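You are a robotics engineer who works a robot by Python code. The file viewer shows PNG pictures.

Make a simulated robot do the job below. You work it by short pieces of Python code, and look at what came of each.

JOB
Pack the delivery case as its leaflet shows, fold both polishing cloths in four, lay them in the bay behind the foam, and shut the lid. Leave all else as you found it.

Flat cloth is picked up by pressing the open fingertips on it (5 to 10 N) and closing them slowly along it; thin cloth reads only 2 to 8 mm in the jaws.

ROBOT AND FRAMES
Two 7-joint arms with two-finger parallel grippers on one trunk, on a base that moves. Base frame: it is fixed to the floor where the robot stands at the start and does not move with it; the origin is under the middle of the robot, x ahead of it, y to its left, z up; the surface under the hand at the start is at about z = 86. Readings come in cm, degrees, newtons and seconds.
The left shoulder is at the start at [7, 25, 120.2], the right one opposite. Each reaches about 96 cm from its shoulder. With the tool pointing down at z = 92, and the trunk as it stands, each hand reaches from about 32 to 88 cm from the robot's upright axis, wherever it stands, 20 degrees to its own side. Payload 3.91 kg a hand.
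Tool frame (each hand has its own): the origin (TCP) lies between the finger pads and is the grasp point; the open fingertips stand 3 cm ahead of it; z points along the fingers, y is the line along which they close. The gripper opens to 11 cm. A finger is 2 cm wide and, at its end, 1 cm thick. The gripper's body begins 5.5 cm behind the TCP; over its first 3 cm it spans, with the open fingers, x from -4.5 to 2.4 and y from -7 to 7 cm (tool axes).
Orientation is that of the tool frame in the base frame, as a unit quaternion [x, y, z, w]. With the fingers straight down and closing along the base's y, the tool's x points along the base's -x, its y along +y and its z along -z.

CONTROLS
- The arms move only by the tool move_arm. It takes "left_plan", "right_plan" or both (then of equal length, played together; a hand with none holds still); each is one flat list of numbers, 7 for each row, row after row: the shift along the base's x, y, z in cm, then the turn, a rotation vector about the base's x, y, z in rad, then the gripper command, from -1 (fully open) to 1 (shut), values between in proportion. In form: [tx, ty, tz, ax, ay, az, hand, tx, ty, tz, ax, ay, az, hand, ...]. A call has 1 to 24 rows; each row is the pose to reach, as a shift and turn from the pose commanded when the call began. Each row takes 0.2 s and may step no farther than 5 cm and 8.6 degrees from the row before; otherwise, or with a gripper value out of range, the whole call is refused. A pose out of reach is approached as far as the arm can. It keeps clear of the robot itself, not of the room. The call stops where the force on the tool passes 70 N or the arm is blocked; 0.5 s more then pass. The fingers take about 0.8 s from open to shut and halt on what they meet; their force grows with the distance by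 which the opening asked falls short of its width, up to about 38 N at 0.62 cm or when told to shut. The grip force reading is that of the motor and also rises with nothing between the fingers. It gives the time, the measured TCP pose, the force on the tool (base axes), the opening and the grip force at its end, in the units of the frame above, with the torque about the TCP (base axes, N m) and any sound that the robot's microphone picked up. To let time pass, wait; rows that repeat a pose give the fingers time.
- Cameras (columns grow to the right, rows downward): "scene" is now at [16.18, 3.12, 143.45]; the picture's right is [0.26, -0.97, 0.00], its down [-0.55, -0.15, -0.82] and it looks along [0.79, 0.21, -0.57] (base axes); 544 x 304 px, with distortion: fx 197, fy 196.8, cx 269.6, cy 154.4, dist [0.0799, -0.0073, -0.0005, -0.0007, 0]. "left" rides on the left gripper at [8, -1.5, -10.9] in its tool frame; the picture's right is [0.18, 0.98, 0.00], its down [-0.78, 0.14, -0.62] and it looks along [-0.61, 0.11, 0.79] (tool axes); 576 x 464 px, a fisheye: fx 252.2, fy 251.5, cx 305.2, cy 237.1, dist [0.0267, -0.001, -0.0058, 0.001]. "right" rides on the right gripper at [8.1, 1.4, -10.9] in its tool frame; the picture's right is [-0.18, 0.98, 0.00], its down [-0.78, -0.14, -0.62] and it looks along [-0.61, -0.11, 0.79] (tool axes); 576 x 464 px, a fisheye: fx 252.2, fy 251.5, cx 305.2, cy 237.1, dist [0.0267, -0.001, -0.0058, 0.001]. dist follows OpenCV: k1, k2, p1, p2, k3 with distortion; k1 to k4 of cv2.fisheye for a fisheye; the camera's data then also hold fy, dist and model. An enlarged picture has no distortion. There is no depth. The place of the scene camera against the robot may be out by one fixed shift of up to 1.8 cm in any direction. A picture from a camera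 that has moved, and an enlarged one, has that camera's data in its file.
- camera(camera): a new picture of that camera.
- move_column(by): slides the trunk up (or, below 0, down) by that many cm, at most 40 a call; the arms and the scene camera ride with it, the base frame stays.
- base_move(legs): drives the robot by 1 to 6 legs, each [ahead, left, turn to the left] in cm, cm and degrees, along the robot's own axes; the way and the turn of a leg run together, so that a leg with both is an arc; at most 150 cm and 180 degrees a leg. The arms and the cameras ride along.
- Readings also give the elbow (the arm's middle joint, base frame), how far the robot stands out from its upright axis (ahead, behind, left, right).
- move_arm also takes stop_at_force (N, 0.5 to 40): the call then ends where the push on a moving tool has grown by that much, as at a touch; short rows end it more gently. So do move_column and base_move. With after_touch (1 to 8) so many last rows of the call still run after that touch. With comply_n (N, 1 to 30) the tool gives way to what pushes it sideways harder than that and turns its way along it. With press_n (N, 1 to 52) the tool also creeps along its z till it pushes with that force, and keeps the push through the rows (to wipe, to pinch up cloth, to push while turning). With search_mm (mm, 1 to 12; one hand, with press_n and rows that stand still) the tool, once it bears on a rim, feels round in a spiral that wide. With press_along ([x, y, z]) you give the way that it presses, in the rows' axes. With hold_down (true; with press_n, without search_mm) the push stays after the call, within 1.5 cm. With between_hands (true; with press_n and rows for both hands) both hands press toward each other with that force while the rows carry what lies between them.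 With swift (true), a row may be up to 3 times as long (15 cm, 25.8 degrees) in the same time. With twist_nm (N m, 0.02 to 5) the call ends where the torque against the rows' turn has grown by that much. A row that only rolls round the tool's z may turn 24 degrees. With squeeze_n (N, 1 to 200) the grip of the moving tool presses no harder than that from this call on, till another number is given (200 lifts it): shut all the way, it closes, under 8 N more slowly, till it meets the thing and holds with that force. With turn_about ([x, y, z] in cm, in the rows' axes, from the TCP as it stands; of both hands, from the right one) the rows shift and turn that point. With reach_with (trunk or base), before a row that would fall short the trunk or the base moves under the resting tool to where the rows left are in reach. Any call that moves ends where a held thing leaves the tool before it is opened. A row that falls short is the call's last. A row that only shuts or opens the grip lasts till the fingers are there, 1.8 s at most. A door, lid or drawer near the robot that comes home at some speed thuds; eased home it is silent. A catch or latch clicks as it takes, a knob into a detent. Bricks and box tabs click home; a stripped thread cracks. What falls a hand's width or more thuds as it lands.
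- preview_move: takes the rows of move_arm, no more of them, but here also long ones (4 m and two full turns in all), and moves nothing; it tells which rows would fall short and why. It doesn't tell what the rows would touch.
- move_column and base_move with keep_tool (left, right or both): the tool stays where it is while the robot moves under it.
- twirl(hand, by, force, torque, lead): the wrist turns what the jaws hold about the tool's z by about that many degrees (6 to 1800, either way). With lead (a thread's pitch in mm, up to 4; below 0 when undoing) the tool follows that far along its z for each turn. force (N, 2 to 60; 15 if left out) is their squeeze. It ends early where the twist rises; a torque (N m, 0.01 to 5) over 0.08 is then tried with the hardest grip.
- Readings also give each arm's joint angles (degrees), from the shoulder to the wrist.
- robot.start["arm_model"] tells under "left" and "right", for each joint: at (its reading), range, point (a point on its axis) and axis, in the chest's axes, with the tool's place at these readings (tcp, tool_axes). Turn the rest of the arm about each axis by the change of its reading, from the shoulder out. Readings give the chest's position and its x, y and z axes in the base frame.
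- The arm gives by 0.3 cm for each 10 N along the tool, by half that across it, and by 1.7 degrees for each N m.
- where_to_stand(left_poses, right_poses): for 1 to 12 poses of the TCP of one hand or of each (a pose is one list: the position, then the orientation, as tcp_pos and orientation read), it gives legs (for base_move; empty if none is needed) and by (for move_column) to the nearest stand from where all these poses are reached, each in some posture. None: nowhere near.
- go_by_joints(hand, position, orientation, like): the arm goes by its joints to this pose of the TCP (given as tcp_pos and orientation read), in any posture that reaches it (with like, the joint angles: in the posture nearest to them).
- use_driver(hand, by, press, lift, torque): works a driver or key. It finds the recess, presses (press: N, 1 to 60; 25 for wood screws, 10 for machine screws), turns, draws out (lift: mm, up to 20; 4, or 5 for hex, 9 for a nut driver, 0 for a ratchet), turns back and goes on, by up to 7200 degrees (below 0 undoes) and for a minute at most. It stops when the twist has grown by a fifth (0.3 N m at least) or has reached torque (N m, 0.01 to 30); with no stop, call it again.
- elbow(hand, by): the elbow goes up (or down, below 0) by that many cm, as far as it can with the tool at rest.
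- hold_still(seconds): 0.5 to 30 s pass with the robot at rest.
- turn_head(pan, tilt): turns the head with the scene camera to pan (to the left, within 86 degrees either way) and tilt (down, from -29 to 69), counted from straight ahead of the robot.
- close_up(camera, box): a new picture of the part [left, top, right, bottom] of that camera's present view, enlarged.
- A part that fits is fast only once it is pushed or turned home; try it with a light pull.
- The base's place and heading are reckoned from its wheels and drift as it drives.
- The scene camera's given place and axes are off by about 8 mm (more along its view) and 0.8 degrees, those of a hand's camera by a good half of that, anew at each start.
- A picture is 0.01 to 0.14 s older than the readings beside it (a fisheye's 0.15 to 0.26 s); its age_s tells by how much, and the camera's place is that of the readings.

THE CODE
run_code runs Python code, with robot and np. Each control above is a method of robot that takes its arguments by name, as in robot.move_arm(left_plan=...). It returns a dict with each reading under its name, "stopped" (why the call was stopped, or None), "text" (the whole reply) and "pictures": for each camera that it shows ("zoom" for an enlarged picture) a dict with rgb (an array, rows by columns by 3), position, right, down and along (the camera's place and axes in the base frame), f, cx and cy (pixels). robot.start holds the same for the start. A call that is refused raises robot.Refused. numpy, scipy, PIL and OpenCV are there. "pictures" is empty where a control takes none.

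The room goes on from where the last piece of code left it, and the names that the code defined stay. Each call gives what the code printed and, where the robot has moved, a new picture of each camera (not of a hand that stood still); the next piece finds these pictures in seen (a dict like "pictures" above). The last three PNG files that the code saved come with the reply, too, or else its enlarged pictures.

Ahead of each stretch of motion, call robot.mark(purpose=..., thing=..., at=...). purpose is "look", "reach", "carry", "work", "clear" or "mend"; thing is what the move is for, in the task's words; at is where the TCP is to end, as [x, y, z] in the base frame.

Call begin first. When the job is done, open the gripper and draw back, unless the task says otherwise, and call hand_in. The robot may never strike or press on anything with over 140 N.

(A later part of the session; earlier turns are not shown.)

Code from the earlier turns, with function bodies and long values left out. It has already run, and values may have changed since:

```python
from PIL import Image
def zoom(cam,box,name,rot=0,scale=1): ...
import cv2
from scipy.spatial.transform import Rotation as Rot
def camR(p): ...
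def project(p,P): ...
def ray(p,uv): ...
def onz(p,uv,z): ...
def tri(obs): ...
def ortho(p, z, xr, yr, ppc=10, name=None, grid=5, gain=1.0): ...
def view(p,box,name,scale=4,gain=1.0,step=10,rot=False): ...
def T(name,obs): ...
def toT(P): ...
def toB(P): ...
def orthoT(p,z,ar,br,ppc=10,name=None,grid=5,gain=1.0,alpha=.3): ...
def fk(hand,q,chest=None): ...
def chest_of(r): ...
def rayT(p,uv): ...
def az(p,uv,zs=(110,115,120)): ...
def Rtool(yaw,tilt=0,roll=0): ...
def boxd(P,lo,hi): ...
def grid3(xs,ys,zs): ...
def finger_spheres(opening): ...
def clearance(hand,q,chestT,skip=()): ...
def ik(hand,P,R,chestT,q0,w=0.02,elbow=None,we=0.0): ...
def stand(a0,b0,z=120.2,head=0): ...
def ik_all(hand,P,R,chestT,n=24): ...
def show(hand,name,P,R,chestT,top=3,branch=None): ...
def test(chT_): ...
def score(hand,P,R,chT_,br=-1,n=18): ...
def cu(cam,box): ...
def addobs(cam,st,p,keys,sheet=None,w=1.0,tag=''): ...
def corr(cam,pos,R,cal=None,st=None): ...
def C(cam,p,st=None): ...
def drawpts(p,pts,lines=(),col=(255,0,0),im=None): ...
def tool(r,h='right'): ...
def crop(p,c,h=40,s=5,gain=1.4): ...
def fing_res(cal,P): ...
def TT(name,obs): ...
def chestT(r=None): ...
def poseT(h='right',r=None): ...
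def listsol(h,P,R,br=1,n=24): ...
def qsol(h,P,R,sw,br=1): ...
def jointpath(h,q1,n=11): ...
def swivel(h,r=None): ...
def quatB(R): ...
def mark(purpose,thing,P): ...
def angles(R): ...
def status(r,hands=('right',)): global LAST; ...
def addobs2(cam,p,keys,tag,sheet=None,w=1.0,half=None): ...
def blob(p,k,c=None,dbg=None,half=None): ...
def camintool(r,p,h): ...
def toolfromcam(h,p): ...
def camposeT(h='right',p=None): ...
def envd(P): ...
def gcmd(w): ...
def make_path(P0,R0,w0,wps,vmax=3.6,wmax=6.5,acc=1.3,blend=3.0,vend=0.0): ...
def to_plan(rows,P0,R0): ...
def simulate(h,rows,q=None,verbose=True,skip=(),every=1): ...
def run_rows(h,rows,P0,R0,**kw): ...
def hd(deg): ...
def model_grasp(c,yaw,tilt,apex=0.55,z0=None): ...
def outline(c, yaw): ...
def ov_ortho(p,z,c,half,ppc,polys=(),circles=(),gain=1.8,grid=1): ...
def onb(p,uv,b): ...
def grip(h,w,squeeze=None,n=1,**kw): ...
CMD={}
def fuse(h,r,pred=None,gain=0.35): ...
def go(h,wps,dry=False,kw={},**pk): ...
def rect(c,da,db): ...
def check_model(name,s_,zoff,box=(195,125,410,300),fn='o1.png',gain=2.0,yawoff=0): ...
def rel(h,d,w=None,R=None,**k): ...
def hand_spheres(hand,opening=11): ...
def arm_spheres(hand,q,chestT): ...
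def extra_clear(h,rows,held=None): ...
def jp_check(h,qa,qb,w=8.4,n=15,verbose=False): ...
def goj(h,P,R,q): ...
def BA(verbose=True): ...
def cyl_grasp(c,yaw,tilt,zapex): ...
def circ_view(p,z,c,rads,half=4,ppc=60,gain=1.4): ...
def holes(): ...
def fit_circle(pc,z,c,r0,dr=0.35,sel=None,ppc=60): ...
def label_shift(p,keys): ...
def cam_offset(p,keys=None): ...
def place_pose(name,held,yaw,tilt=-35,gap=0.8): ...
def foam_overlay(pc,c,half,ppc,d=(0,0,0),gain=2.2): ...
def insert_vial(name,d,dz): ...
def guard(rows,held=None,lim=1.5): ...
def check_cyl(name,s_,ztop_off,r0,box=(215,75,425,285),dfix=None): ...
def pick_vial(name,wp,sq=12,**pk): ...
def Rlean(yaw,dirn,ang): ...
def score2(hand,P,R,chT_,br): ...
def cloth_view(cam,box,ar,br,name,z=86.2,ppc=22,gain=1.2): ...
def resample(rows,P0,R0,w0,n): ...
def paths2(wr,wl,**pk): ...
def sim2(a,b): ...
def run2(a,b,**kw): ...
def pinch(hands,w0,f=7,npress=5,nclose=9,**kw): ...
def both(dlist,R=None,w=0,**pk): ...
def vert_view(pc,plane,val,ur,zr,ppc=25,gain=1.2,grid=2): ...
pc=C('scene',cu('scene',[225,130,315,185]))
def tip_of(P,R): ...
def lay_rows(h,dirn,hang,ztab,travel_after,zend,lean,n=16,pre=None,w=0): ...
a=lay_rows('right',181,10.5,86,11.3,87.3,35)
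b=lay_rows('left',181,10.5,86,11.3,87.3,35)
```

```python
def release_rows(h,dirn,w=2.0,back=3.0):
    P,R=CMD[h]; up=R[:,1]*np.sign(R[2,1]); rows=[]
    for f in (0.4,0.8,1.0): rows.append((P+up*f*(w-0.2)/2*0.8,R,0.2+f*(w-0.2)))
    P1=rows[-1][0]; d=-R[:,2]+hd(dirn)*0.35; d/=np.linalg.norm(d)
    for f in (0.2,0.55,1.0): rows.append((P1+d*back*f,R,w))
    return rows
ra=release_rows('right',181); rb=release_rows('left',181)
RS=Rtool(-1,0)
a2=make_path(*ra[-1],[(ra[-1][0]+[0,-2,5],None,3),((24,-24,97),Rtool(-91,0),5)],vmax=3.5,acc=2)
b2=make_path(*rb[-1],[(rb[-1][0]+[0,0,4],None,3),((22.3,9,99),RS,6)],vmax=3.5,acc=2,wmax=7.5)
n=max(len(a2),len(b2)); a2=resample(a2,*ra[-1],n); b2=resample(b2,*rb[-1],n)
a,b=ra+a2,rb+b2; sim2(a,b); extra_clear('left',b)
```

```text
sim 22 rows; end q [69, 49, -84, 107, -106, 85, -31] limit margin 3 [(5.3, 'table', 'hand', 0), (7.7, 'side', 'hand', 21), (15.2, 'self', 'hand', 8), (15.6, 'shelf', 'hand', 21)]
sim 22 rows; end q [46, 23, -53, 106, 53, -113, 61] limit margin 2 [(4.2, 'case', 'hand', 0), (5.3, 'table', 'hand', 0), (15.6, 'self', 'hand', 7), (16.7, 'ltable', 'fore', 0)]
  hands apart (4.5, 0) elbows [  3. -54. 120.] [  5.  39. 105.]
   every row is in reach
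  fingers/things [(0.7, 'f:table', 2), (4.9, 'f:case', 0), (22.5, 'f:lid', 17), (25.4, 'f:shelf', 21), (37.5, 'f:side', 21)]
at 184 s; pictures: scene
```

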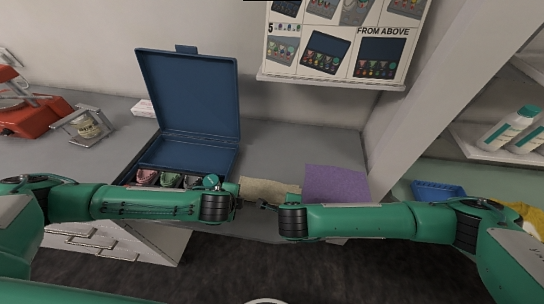

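```python
a2=make_path(*ra[-1],[(ra[-1][0]+[0,-2,4],None,3),((25,-25,96),Rtool(-91,0),5)],vmax=3.5,acc=2)
b2=make_path(*rb[-1],[(rb[-1][0]+[0,0,3],None,3),((21.8,9,96),RS,6)],vmax=3.5,acc=2,wmax=7.5)
n=max(len(a2),len(b2)); a2=resample(a2,*ra[-1],n); b2=resample(b2,*rb[-1],n)
mark('clear','beige polishing cloth',(25,-25,96))
r=run2(ra+a2,rb+b2)
a=orthoT(C('scene',cu('scene',[215,150,325,240])),86.25,(8,36),(-8,26),22,None,grid=2,gain=1.2,alpha=.12)
c=orthoT(C('left',seen['left']),86.25,(8,36),(-8,26),22,None,grid=2,gain=1.4,alpha=.12)
Image.fromarray(np.hstack([a,c])).save('o1.png')
```

```text
right stop: None P [ 25.03 -25.03  95.76] ang [-91.    0.2   0. ] w 4.97 gf 0.1 F [-0.3  0.5  0.2] q [73, 49, -90, 105, -105, 80, -32] sw 90 el [3.0, -54.0, 122.0] chest z 130.13 [(6.8, 'side', 'hand'), (15.2, 'shelf', 'hand')]
left stop: None P [21.69  9.01 95.88] ang [-0.9 -0.1  0.1] w 5.99 gf 0.1 F [-0.1  0.2  0.7] q [50, 28, -64, 106, 58, -103, 66] sw 60 el [5.0, 42.0, 108.0] chest z 130.13 [(11.7, 'case', 'fore'), (15.4, 'table', 'fore')]
   | left joints allow a turn about the tool's z of: [240.0, -110.0]
   | right joints allow a turn about the tool's z of: [210.0, -140.0]
at 190 s; pictures: scene, right, left, o1.png
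```

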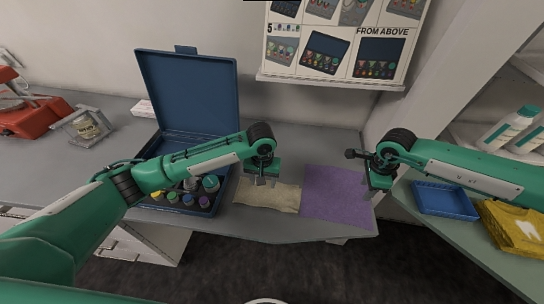

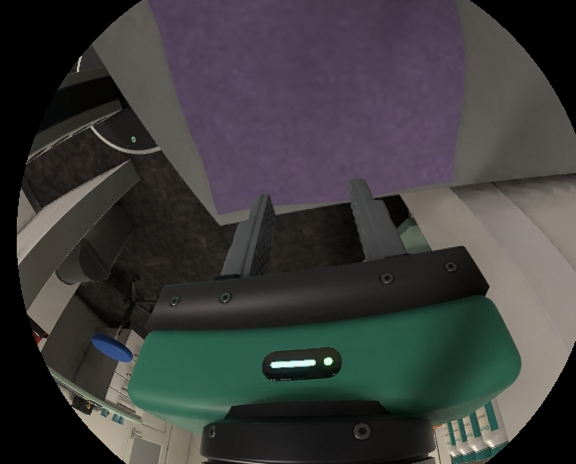

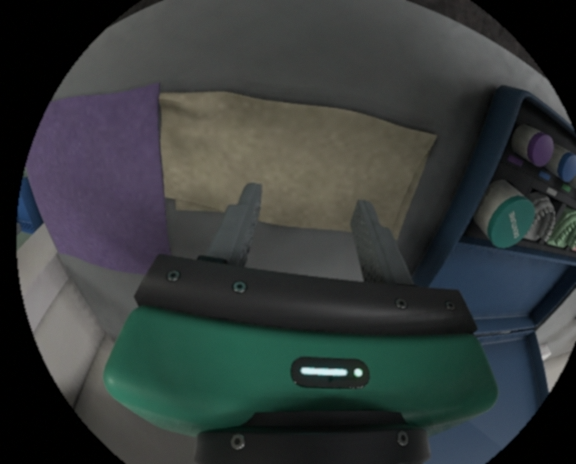

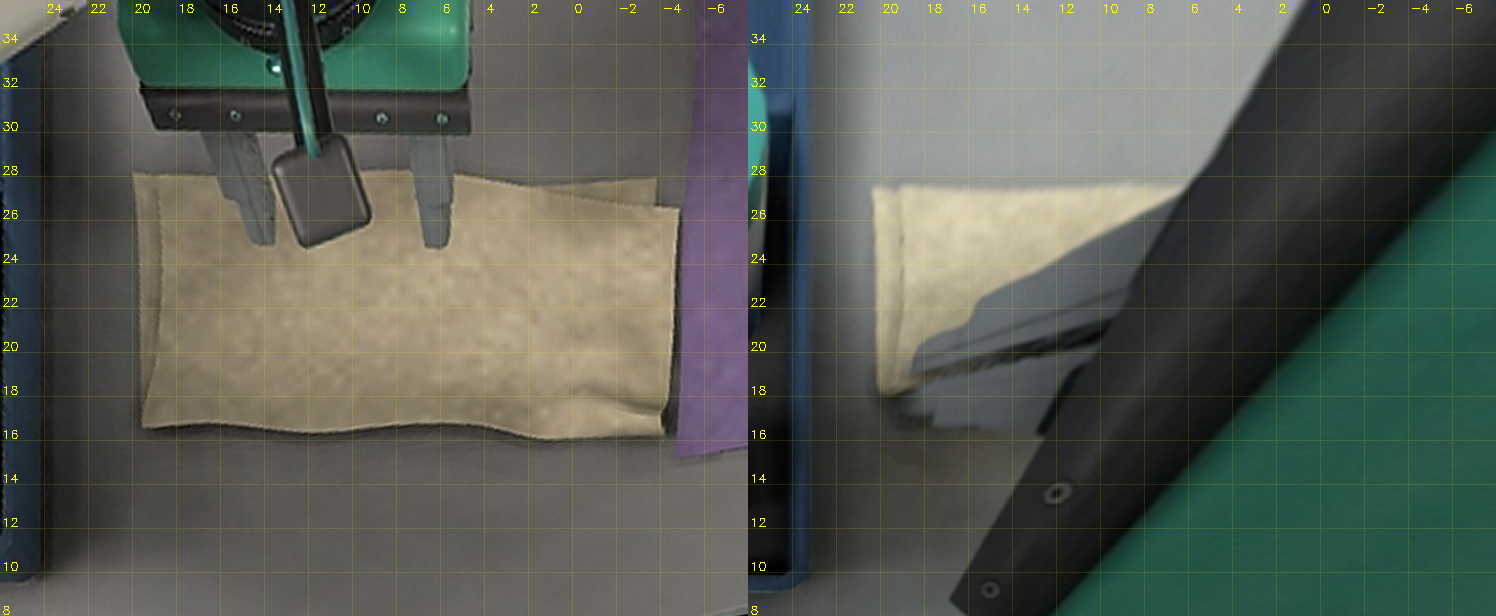

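```python
PM=np.array([22.2,7.7,89.9]); RS=Rtool(0,0)
mark('work','beige polishing cloth',PM+[0,0,-0.6])
r=go('left',[(PM+[0,0,1.5],RS,5.5),(PM,RS,5.5)],vmax=2.5)
r=pinch(('left',),5.5,f=8)
zoom('scene',[220,160,320,230],'z1.png',0,2)
p2=cu('left',[235,110,395,270]); Image.fromarray(np.clip(p2['rgb']*1.3,0,255).astype(np.uint8)).save('z2.png')
```

```text
left stop: None P [22.19  7.73 89.85] ang [-0.2 -0.3  0.2] w 5.53 gf 0.0 F [-0.  -0.6  0.7] q [47, 26, -67, 100, 53, -97, 64] sw 60 el [4.0, 40.0, 105.0] chest z 130.13 [(9.4, 'table', 'hand'), (9.8, 'case', 'fore')]
   | left joints allow a turn about the tool's z of: [250.0, -130.0]
left stop: None P [22.26  7.71 89.12] ang [ 0.1 -0.2  0.1] w 1.01 gf 33.3 F [-0.5  1.2  6.2] q [46, 26, -67, 100, 52, -96, 64] sw 60 el [4.0, 40.0, 105.0] chest z 130.13 [(8.8, 'table', 'hand'), (9.6, 'case', 'fore')]
   | left joints allow a turn about the tool's z of: [250.0, -130.0]
at 196 s; pictures: scene, left, z1.png, z2.png
```

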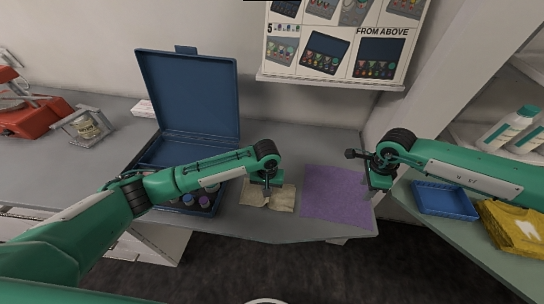

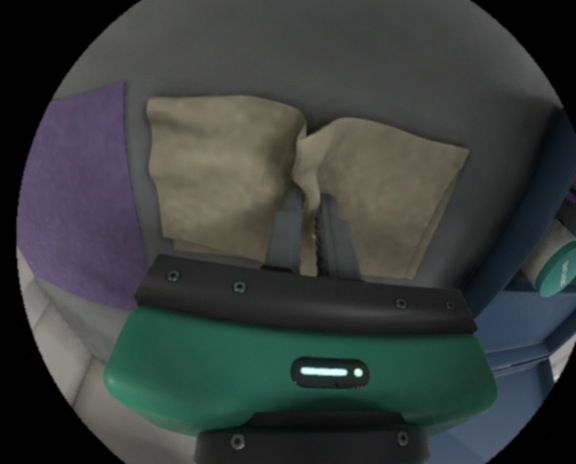

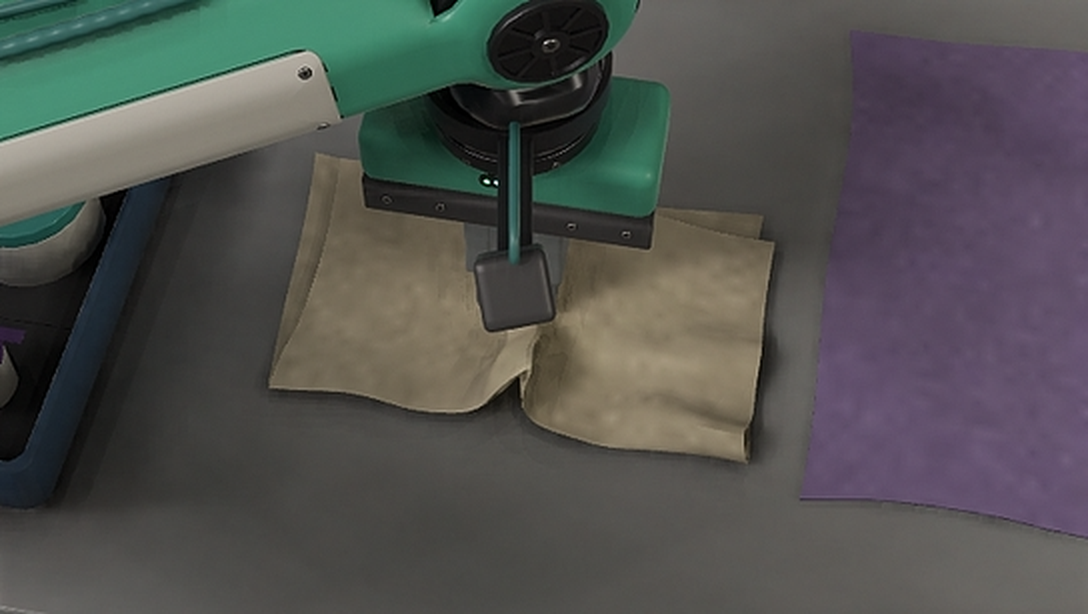

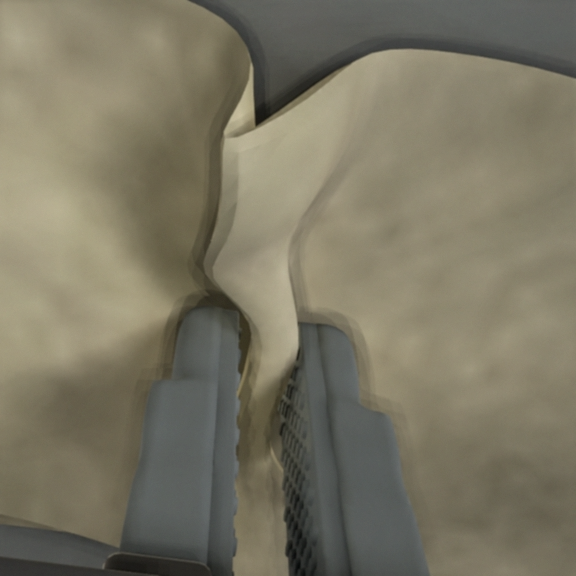

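```python
P,R=CMD['left']
mark('work','beige polishing cloth',P+[2,1,13.5])
r=go('left',[(P+[0,0,6],RS,0),(P+[2,1,13.5],RS,0)],vmax=2.0,acc=0.6)
zoom('scene',[220,130,320,220],'z1.png',0,2)
pr=cu('right',[200,0,400,100]); Image.fromarray(pr['rgb']).save('z2.png')
```

```text
left stop: None P [ 24.17   8.89 102.38] ang [0.  0.2 0.1] w 1.01 gf 32.3 F [0.3 0.4 0.5] q [64, 29, -70, 105, 69, -101, 70] sw 69 el [9.0, 42.0, 115.0] chest z 130.08 [(15.7, 'shelf', 'hand'), (18.3, 'case', 'fore')]
   | left joints allow a turn about the tool's z of: [240.0, -110.0]
at 199 s; pictures: scene, left, z1.png, z2.png
```

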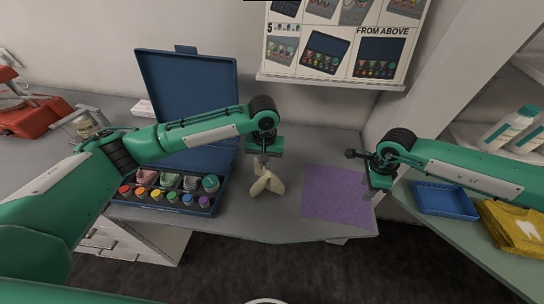

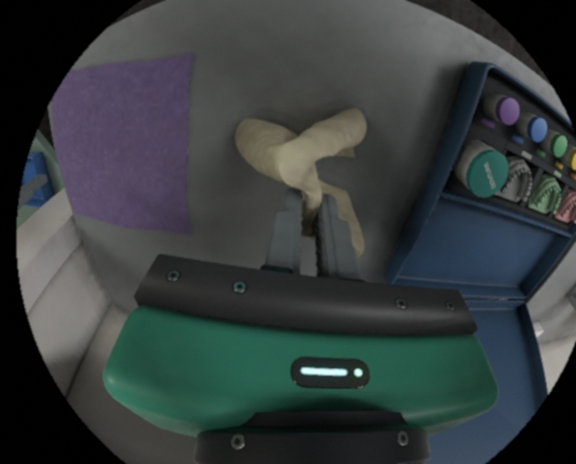

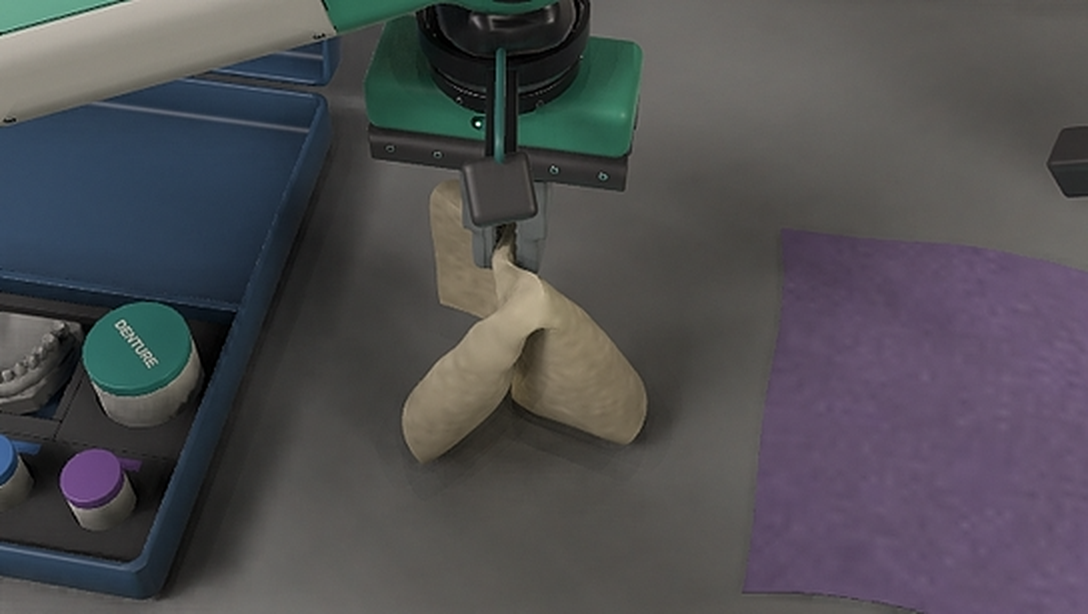

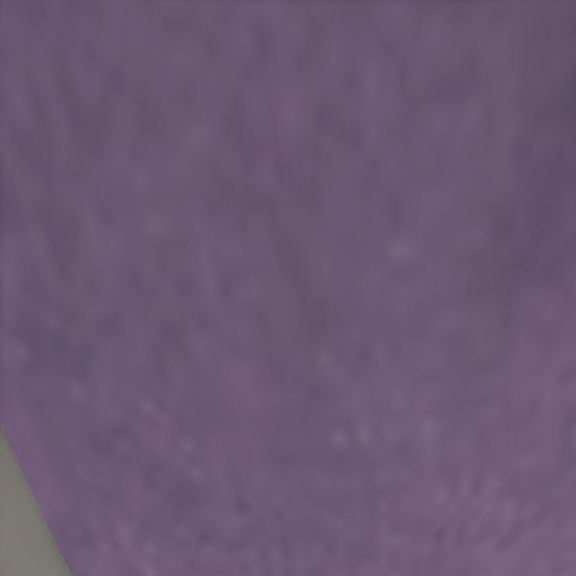

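```python
ps=C('scene',cu('scene',[235,140,305,210])); pl=C('left',cu('left',[215,85,395,275]))
Image.fromarray(np.hstack([cv2.resize(ps['rgb'],None,fx=576/307,fy=576/307,interpolation=cv2.INTER_CUBIC),np.clip(pl['rgb']*1.3,0,255).astype(np.uint8)])).save('z1.png')
sq=C('scene',seen['scene']); lq=C('left',seen['left'])
TT('near-left',[(sq,(251.7,196)),(lq,(360,111))]); TT('near-right',[(sq,(283,193.5)),(lq,(243,120))]); TT('far-left',[(sq,(254.3,172.5)),(lq,(361,251))]); TT('apex near',[(sq,(268.5,172)),(lq,(295,165))])
print(tip_of(*CMD['left']))
pb=cu('scene',[95,120,250,225]); Image.fromarray(pb['rgb']).resize((1088,614),Image.LANCZOS).save('z2.png')
orthoT(C('left',pl_bay:=cu('left',[380,60,576,420])),86.85,(20,46),(20,66),22,'o1.png',grid=2,gain=1.6,alpha=.12)
```

```text
near-left [18.95 12.9  88.32] [0.16 0.16]
near-right [21.86  1.87 88.21] [0.06 0.06]
far-left [ 16.54   9.02 109.68] [2.14 2.14]
apex near [ 21.03   7.24 101.06] [0.27 0.27]
[24.22986188  8.79625305 99.59113291]
at 199 s; pictures: z1.png, z2.png, o1.png
```

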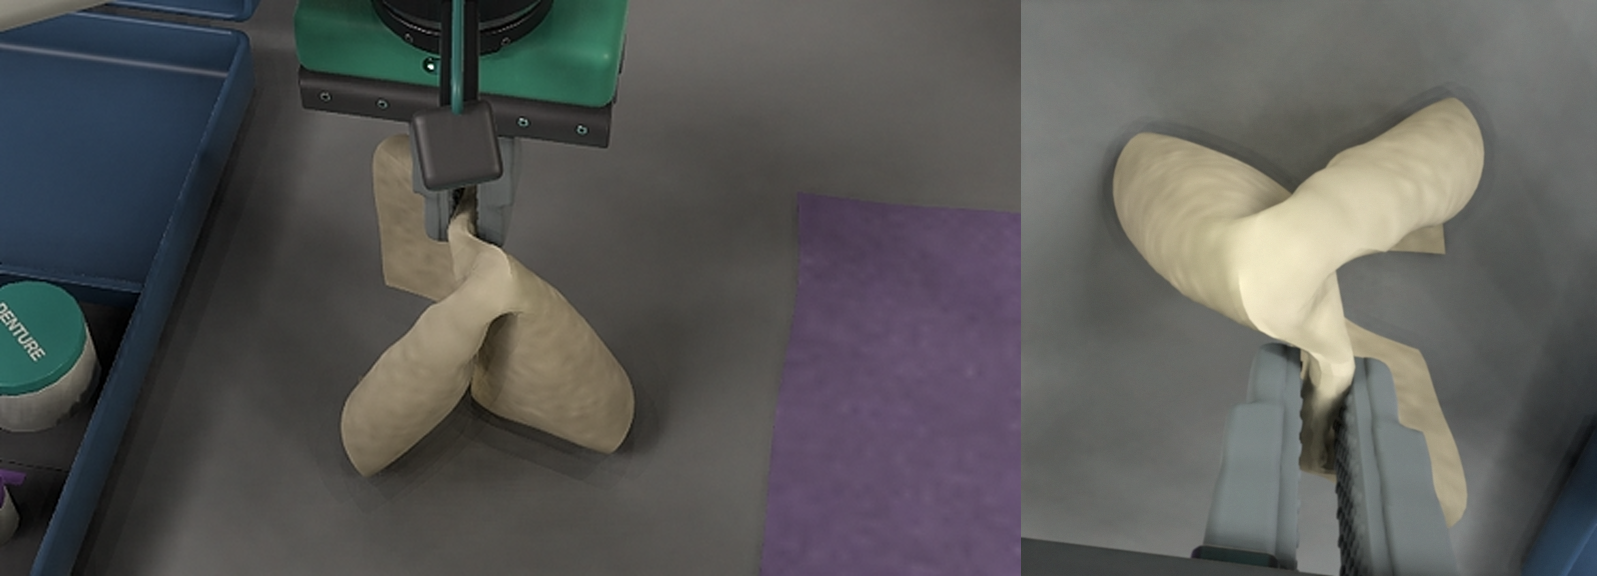

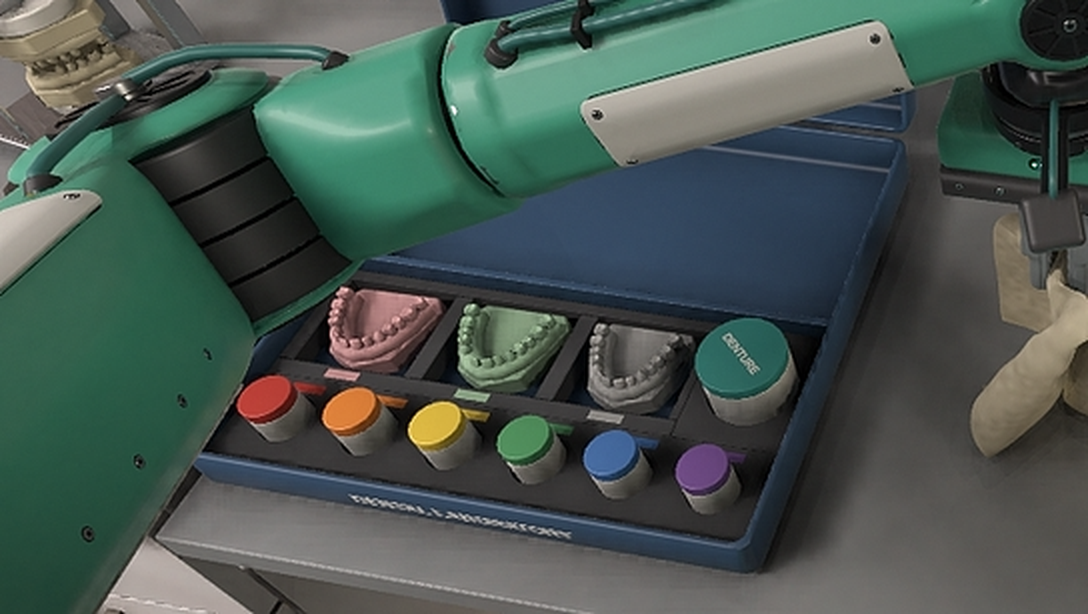

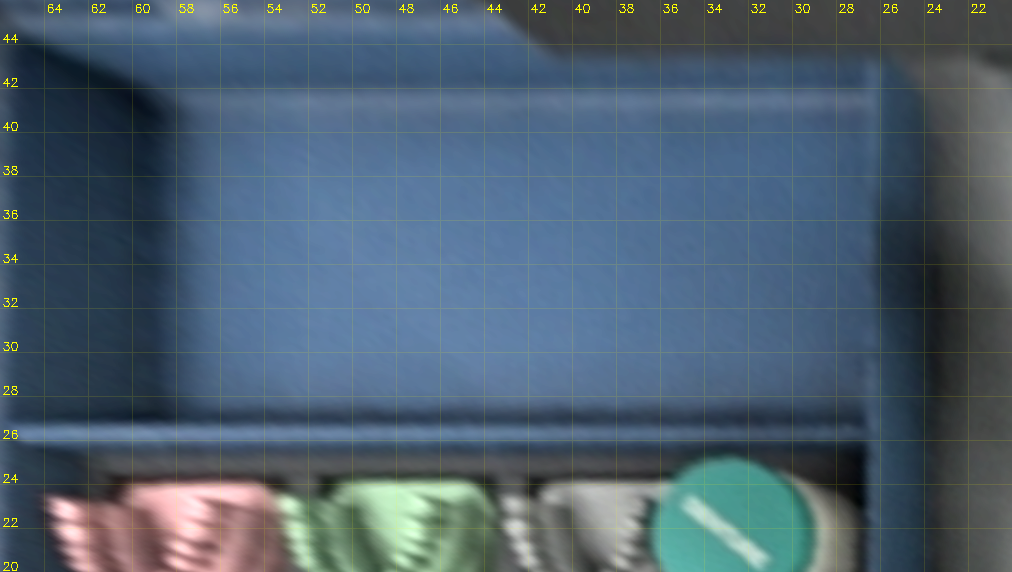

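```python
def tipwp(t,R,w=0): return (np.array(t,float)-3*R[:,2],R,w)
AB=33.4
wp=[tipwp((31.5,9,98.5),RS),tipwp((AB,13,96.2),RS),tipwp((AB,24,93.6),Rlean(0,90,15)),tipwp((AB,33,91.5),Rlean(0,90,25)),tipwp((AB,42,88.9),Rlean(0,90,30)),tipwp((AB,52.5,88.4),Rlean(0,90,30))]
rows=go('left',wp,dry=True,vmax=2.6,acc=0.8); extra_clear('left',rows,1.0)
```

```text
sim 25 rows; end q [52, 52, -52, 47, 99, -86, -15] limit margin 14 [(2.7, 'ltable', 'hand', 23), (3.1, 'case', 'hand', 22), (5.2, 'lid', 'hand', 19), (6.1, 'shelf', 'hand', 6)]
every row is in reach
  fingers/things [(-2.4, 'f:case', 23), (1.8, 'f:table', 23), (4.2, 'f:ltable', 24), (7.6, 'f:lid', 24), (16.7, 'f:shelf', 4)]
at 199 s; pictures: scene
```

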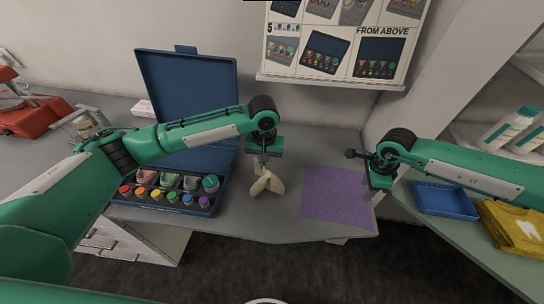

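```python
mark('carry','beige polishing cloth',wp[-1][0])
r=go('left',wp,vmax=2.8,acc=0.8)
zoom('scene',[120,125,250,200],'z1.png',0,2)
pl=cu('left',[150,90,400,290]); Image.fromarray(np.clip(pl['rgb']*1.5,0,255).astype(np.uint8)).resize((900,900),Image.LANCZOS).save('z2.png')
```

```text
left stop: None P [33.34 54.02 90.69] ang [  0.1   0.1 -29.8] w 0.73 gf 22.2 F [0.3 0.3 0.1] q [51, 52, -52, 48, 99, -85, -14] sw 76 el [-3.0, 55.0, 115.0] chest z 130.16 [(2.7, 'ltable', 'hand'), (3.3, 'case', 'hand')]
   | left joints allow a turn about the tool's z of: [150.0, -180.0]
at 205 s; pictures: scene, left, z1.png, z2.png
```

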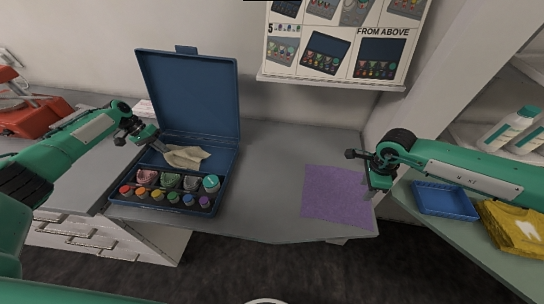

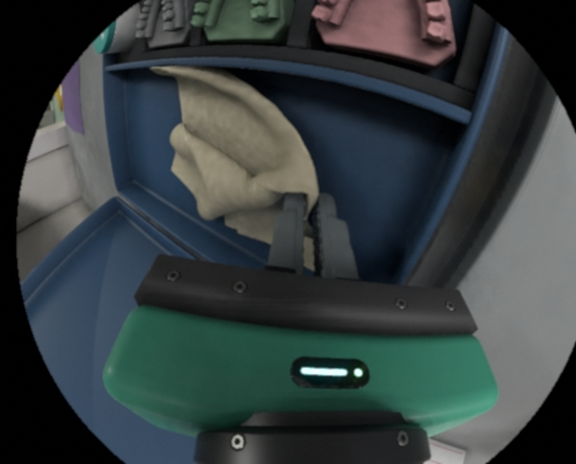

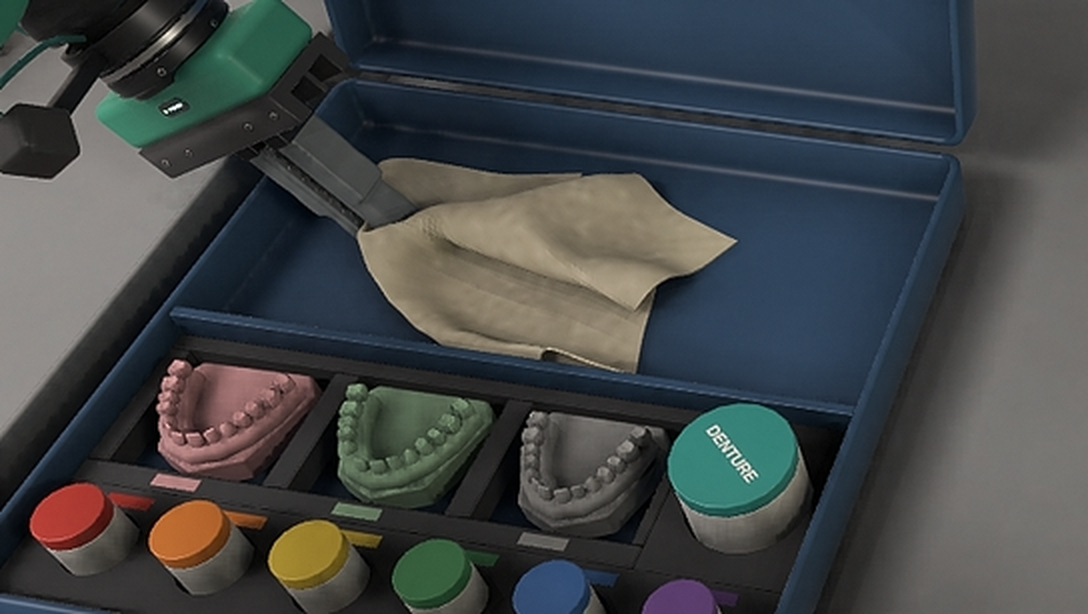

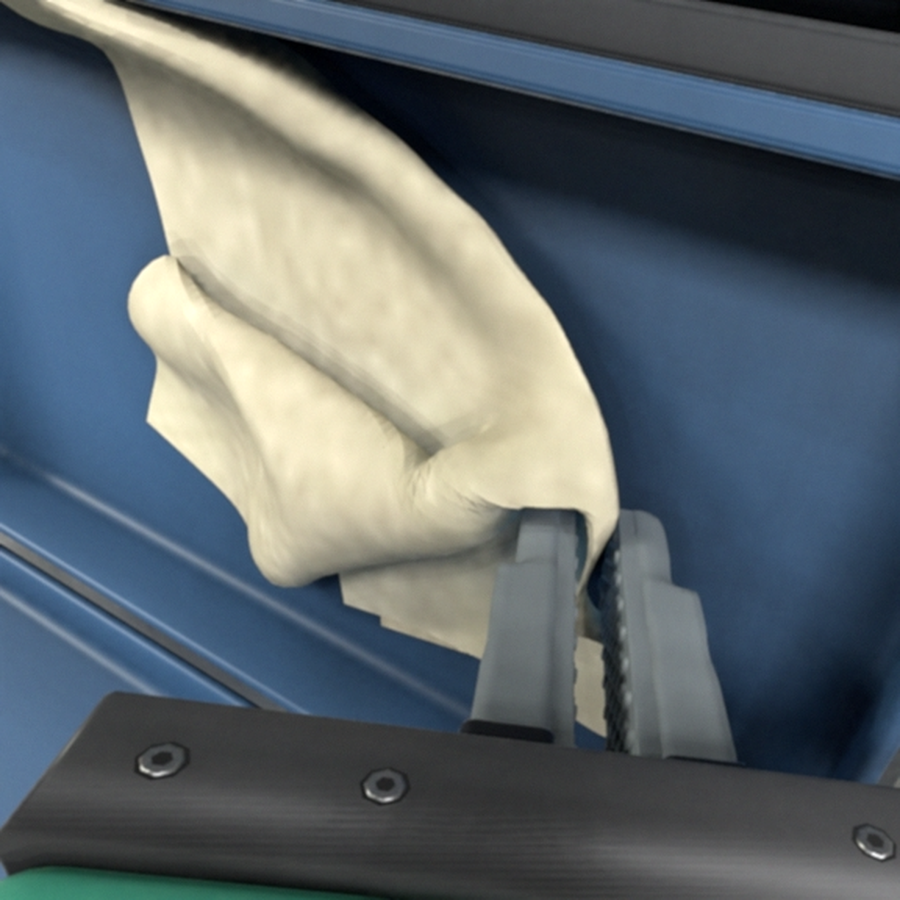

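```python
ps=C('scene',cu('scene',[150,135,225,180])); pl=C('left',cu('left',[135,55,345,275]))
a=orthoT(ps,87.4,(23,44),(33,57),32,None,grid=2,gain=1.3,alpha=.12); b=orthoT(pl,87.4,(23,44),(33,57),32,None,grid=2,gain=1.5,alpha=.12)
Image.fromarray(np.hstack([a,b])).save('o1.png')
Image.fromarray(ps['rgb']).resize((1088,614),Image.LANCZOS).save('z1.png')
```

```text
at 205 s; pictures: o1.png, z1.png
```

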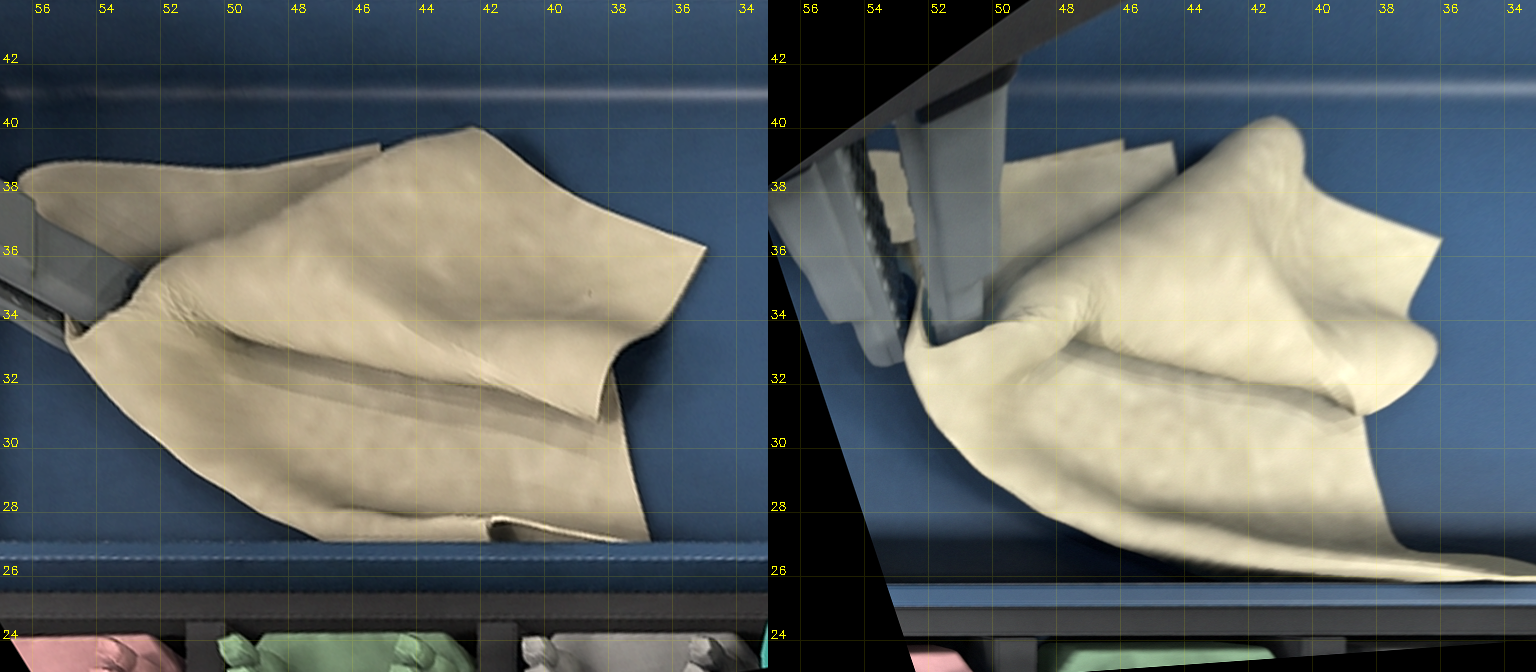

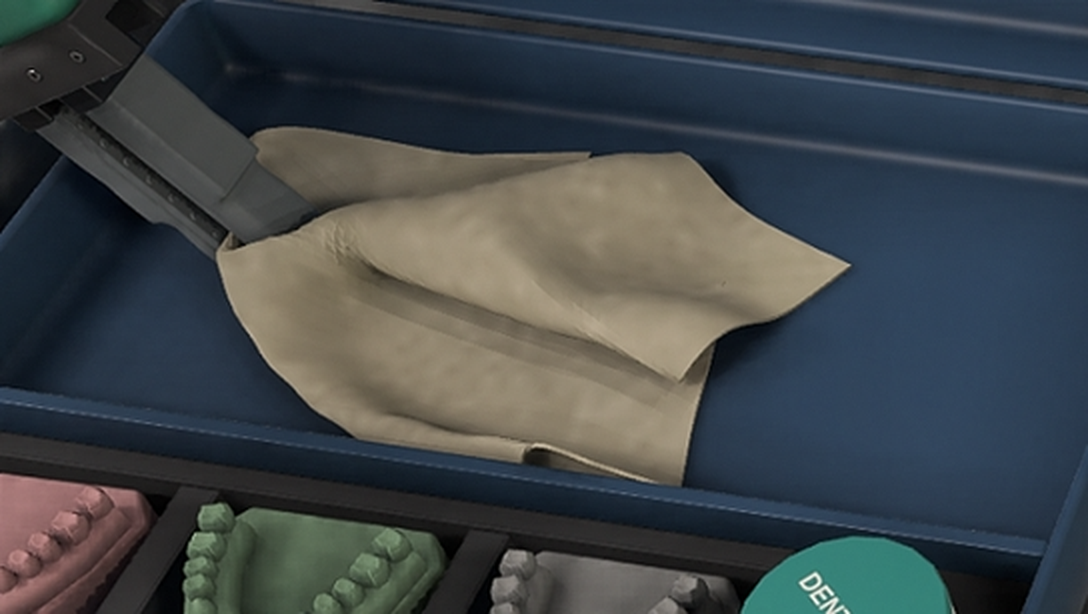

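```python
RL=Rlean(0,90,30); RL2=Rlean(0,150,30)
wp=[tipwp((33.4,50,94),RL),tipwp((33.4,43,106),RL),tipwp((33.4,37,114),RL),tipwp((33.4,20,114.5),RL2),tipwp((35,9.5,113),RL2)]
rows=go('left',wp,dry=True,vmax=3.2,acc=0.8)
```

```text
sim 23 rows; end q [69, 35, -60, 106, 61, -86, 62] limit margin 18 [(3.2, 'ltable', 'hand', 0), (3.7, 'case', 'hand', 0), (5.4, 'lid', 'hand', 0), (7.7, 'table', 'hand', 0)]
every row is in reach
at 205 s; pictures: scene
```

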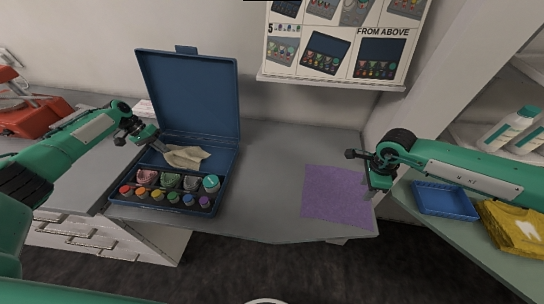

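```python
mark('mend','beige polishing cloth',wp[-1][0])
r=go('left',wp,vmax=3.2,acc=0.8)
ps=cu('scene',[215,85,325,200]); Image.fromarray(ps['rgb']).resize((1088,614),Image.LANCZOS).save('z1.png')
pl=cu('left',[200,110,420,290]); Image.fromarray(np.clip(pl['rgb']*1.3,0,255).astype(np.uint8)).save('z2.png')
```

```text
left stop: None P [ 33.59  10.14 115.56] ang [ -3.5  26.5 -14.7] w 0.72 gf 21.9 F [-0.9 -0.9  0.4] q [70, 35, -62, 107, 62, -85, 64] sw 67 el [9.0, 46.0, 120.0] chest z 130.1 [(9.9, 'shelf', 'hand'), (16.9, 'lid', 'hand')]
   | left joints allow a turn about the tool's z of: [240.0, -140.0]
at 212 s; pictures: scene, left, z1.png, z2.png
```

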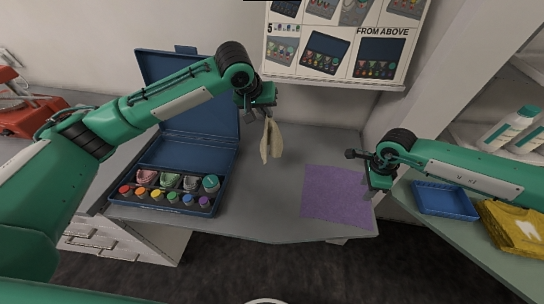

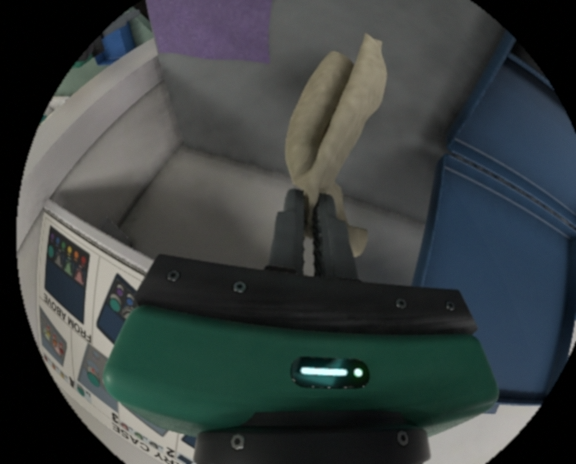

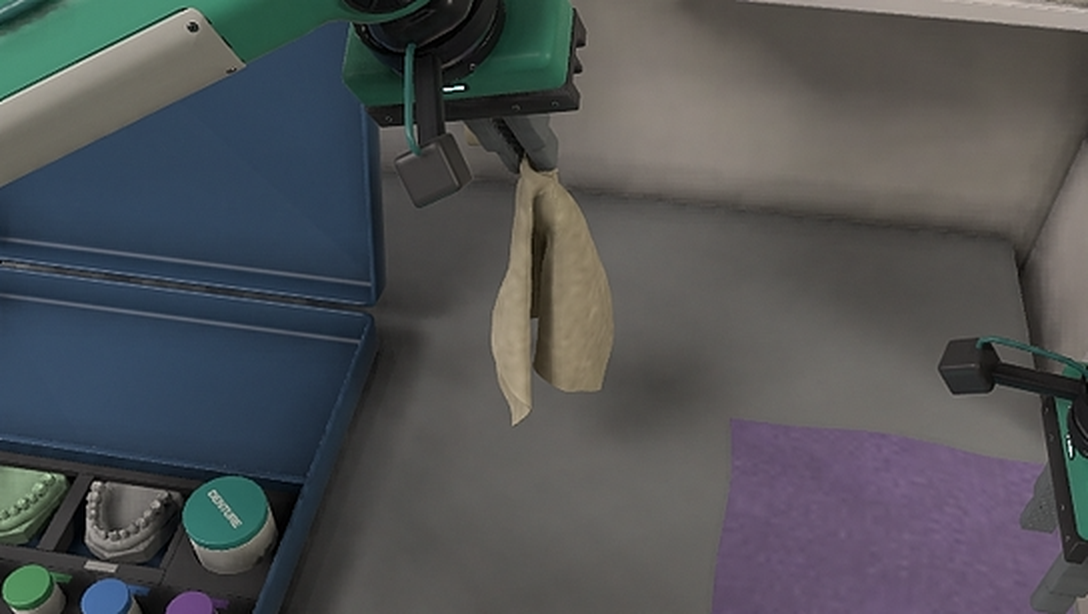

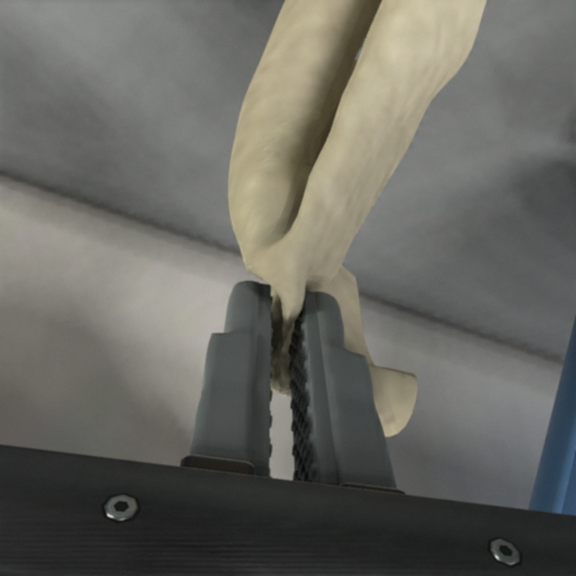

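```python
ps=C('scene',cu('scene',[245,110,300,172])); pl=C('left',cu('left',[275,20,400,200]))
Image.fromarray(np.hstack([cv2.resize(np.clip(ps['rgb']*1.2,0,255).astype(np.uint8),None,fx=2,fy=2,interpolation=cv2.INTER_CUBIC)[:,250:850],cv2.resize(np.clip(pl['rgb']*1.3,0,255).astype(np.uint8),(614,614))])).save('z1.png')
sq=C('scene',seen['scene']); lq=C('left',seen['left'])
Image.fromarray(np.hstack([crop(sq,(270,150),25,12),crop(lq,(350,65),50,6)])).save('z2.png')
```

```text
at 212 s; pictures: z1.png, z2.png
```

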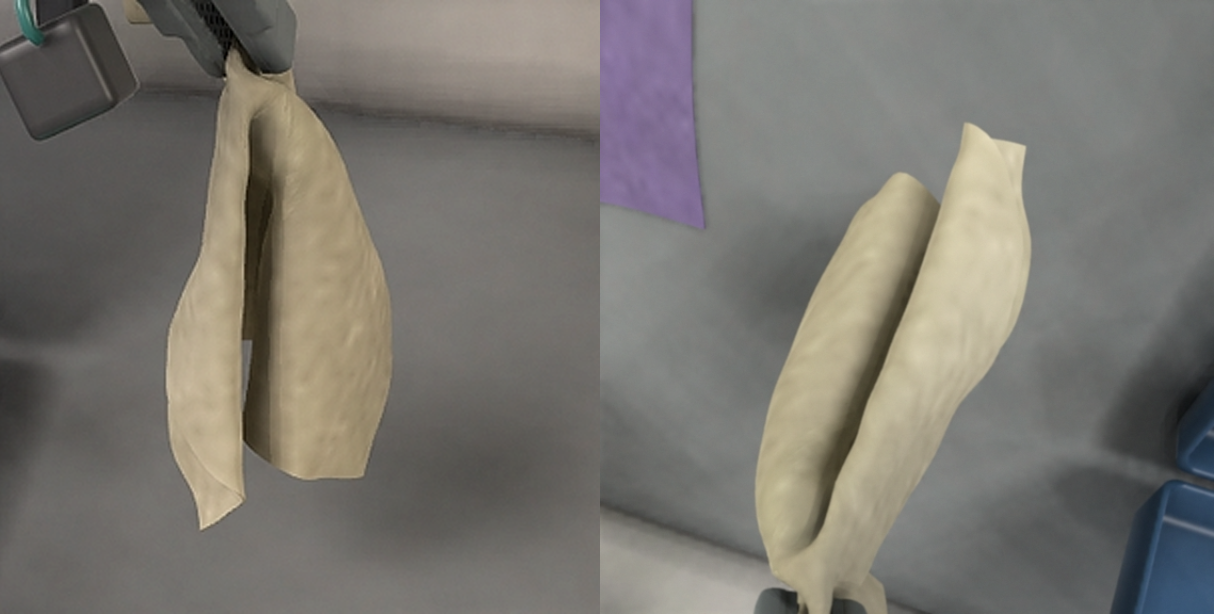

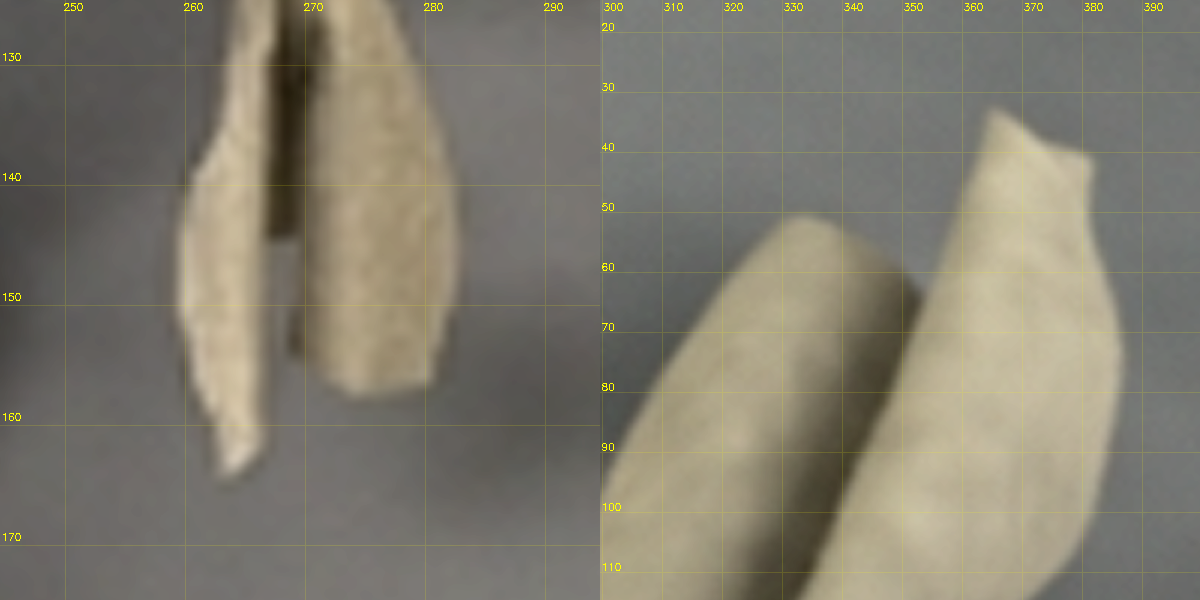

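```python
tp=tip_of(*CMD['left']); print('tip',np.round(tp,1))
for nm,u,v in [('A',(263.3,164.3),(381.5,40.5)),('B',(263.3,164.3),(365,32.5)),('C',(266.5,161.8),(365,32.5)),('D',(275,157.5),(333,50.5)),('E',(280.3,156.8),(322,61)),('F',(268.6,153.5),(353,63))]:
    X=TT(nm,[(sq,u),(lq,v)]); print('   dist',round(np.linalg.norm(X-tp),1))
```

```text
tip [ 35.    9.5 113. ]
A [29.39 10.38 94.21] [0.07 0.07]
   dist 19.6
B [28.11  9.4  96.4 ] [0.78 0.78]
   dist 17.9
C [28.18  8.89 97.46] [0.1 0.1]
   dist 17.0
D [30.93  6.29 97.18] [0.08 0.08]
   dist 16.6
E [33.46  4.73 94.88] [0.07 0.07]
   dist 18.8
F [31.05  8.64 98.78] [0.11 0.11]
   dist 14.8
at 212 s; pictures: none, as the robot has not moved
```

```python
RL3=Rlean(0,160,25)
wp=[tipwp((38,9.5,107.5),RL3),tipwp((35,9.5,104.5),RL3),tipwp((25,9.5,96.5),RL3),tipwp((16,9.5,88.6),RL3),tipwp((14,9.5,88),RL3)]
rows=go('left',wp,dry=True,vmax=2.4,acc=0.8)
mark('mend','beige polishing cloth',wp[-1][0])
r=go('left',wp,vmax=2.4,acc=0.8)
ps=cu('scene',[220,140,320,235]); Image.fromarray(ps['rgb']).resize((1088,614),Image.LANCZOS).save('z1.png')
```

```text
sim 19 rows; end q [43, 41, -81, 128, 27, -81, 84] limit margin 16 [(6.9, 'shelf', 'hand', 3), (8.4, 'table', 'hand', 18), (9.1, 'case', 'hand', 17), (13.6, 'lid', 'hand', 3)]
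every row is in reach
left stop: None P [12.71  9.96 90.63] ang [-2.1 23.8 -8.3] w 0.73 gf 21.4 F [ 1.3 -0.3  0.9] q [43, 41, -81, 128, 26, -81, 84] sw 69 el [-1.0, 49.0, 107.0] chest z 130.19 [(8.4, 'table', 'hand'), (9.3, 'case', 'hand')]
   | left joints allow a turn about the tool's z of: [310.0, -160.0]
at 216 s; pictures: scene, left, z1.png
```

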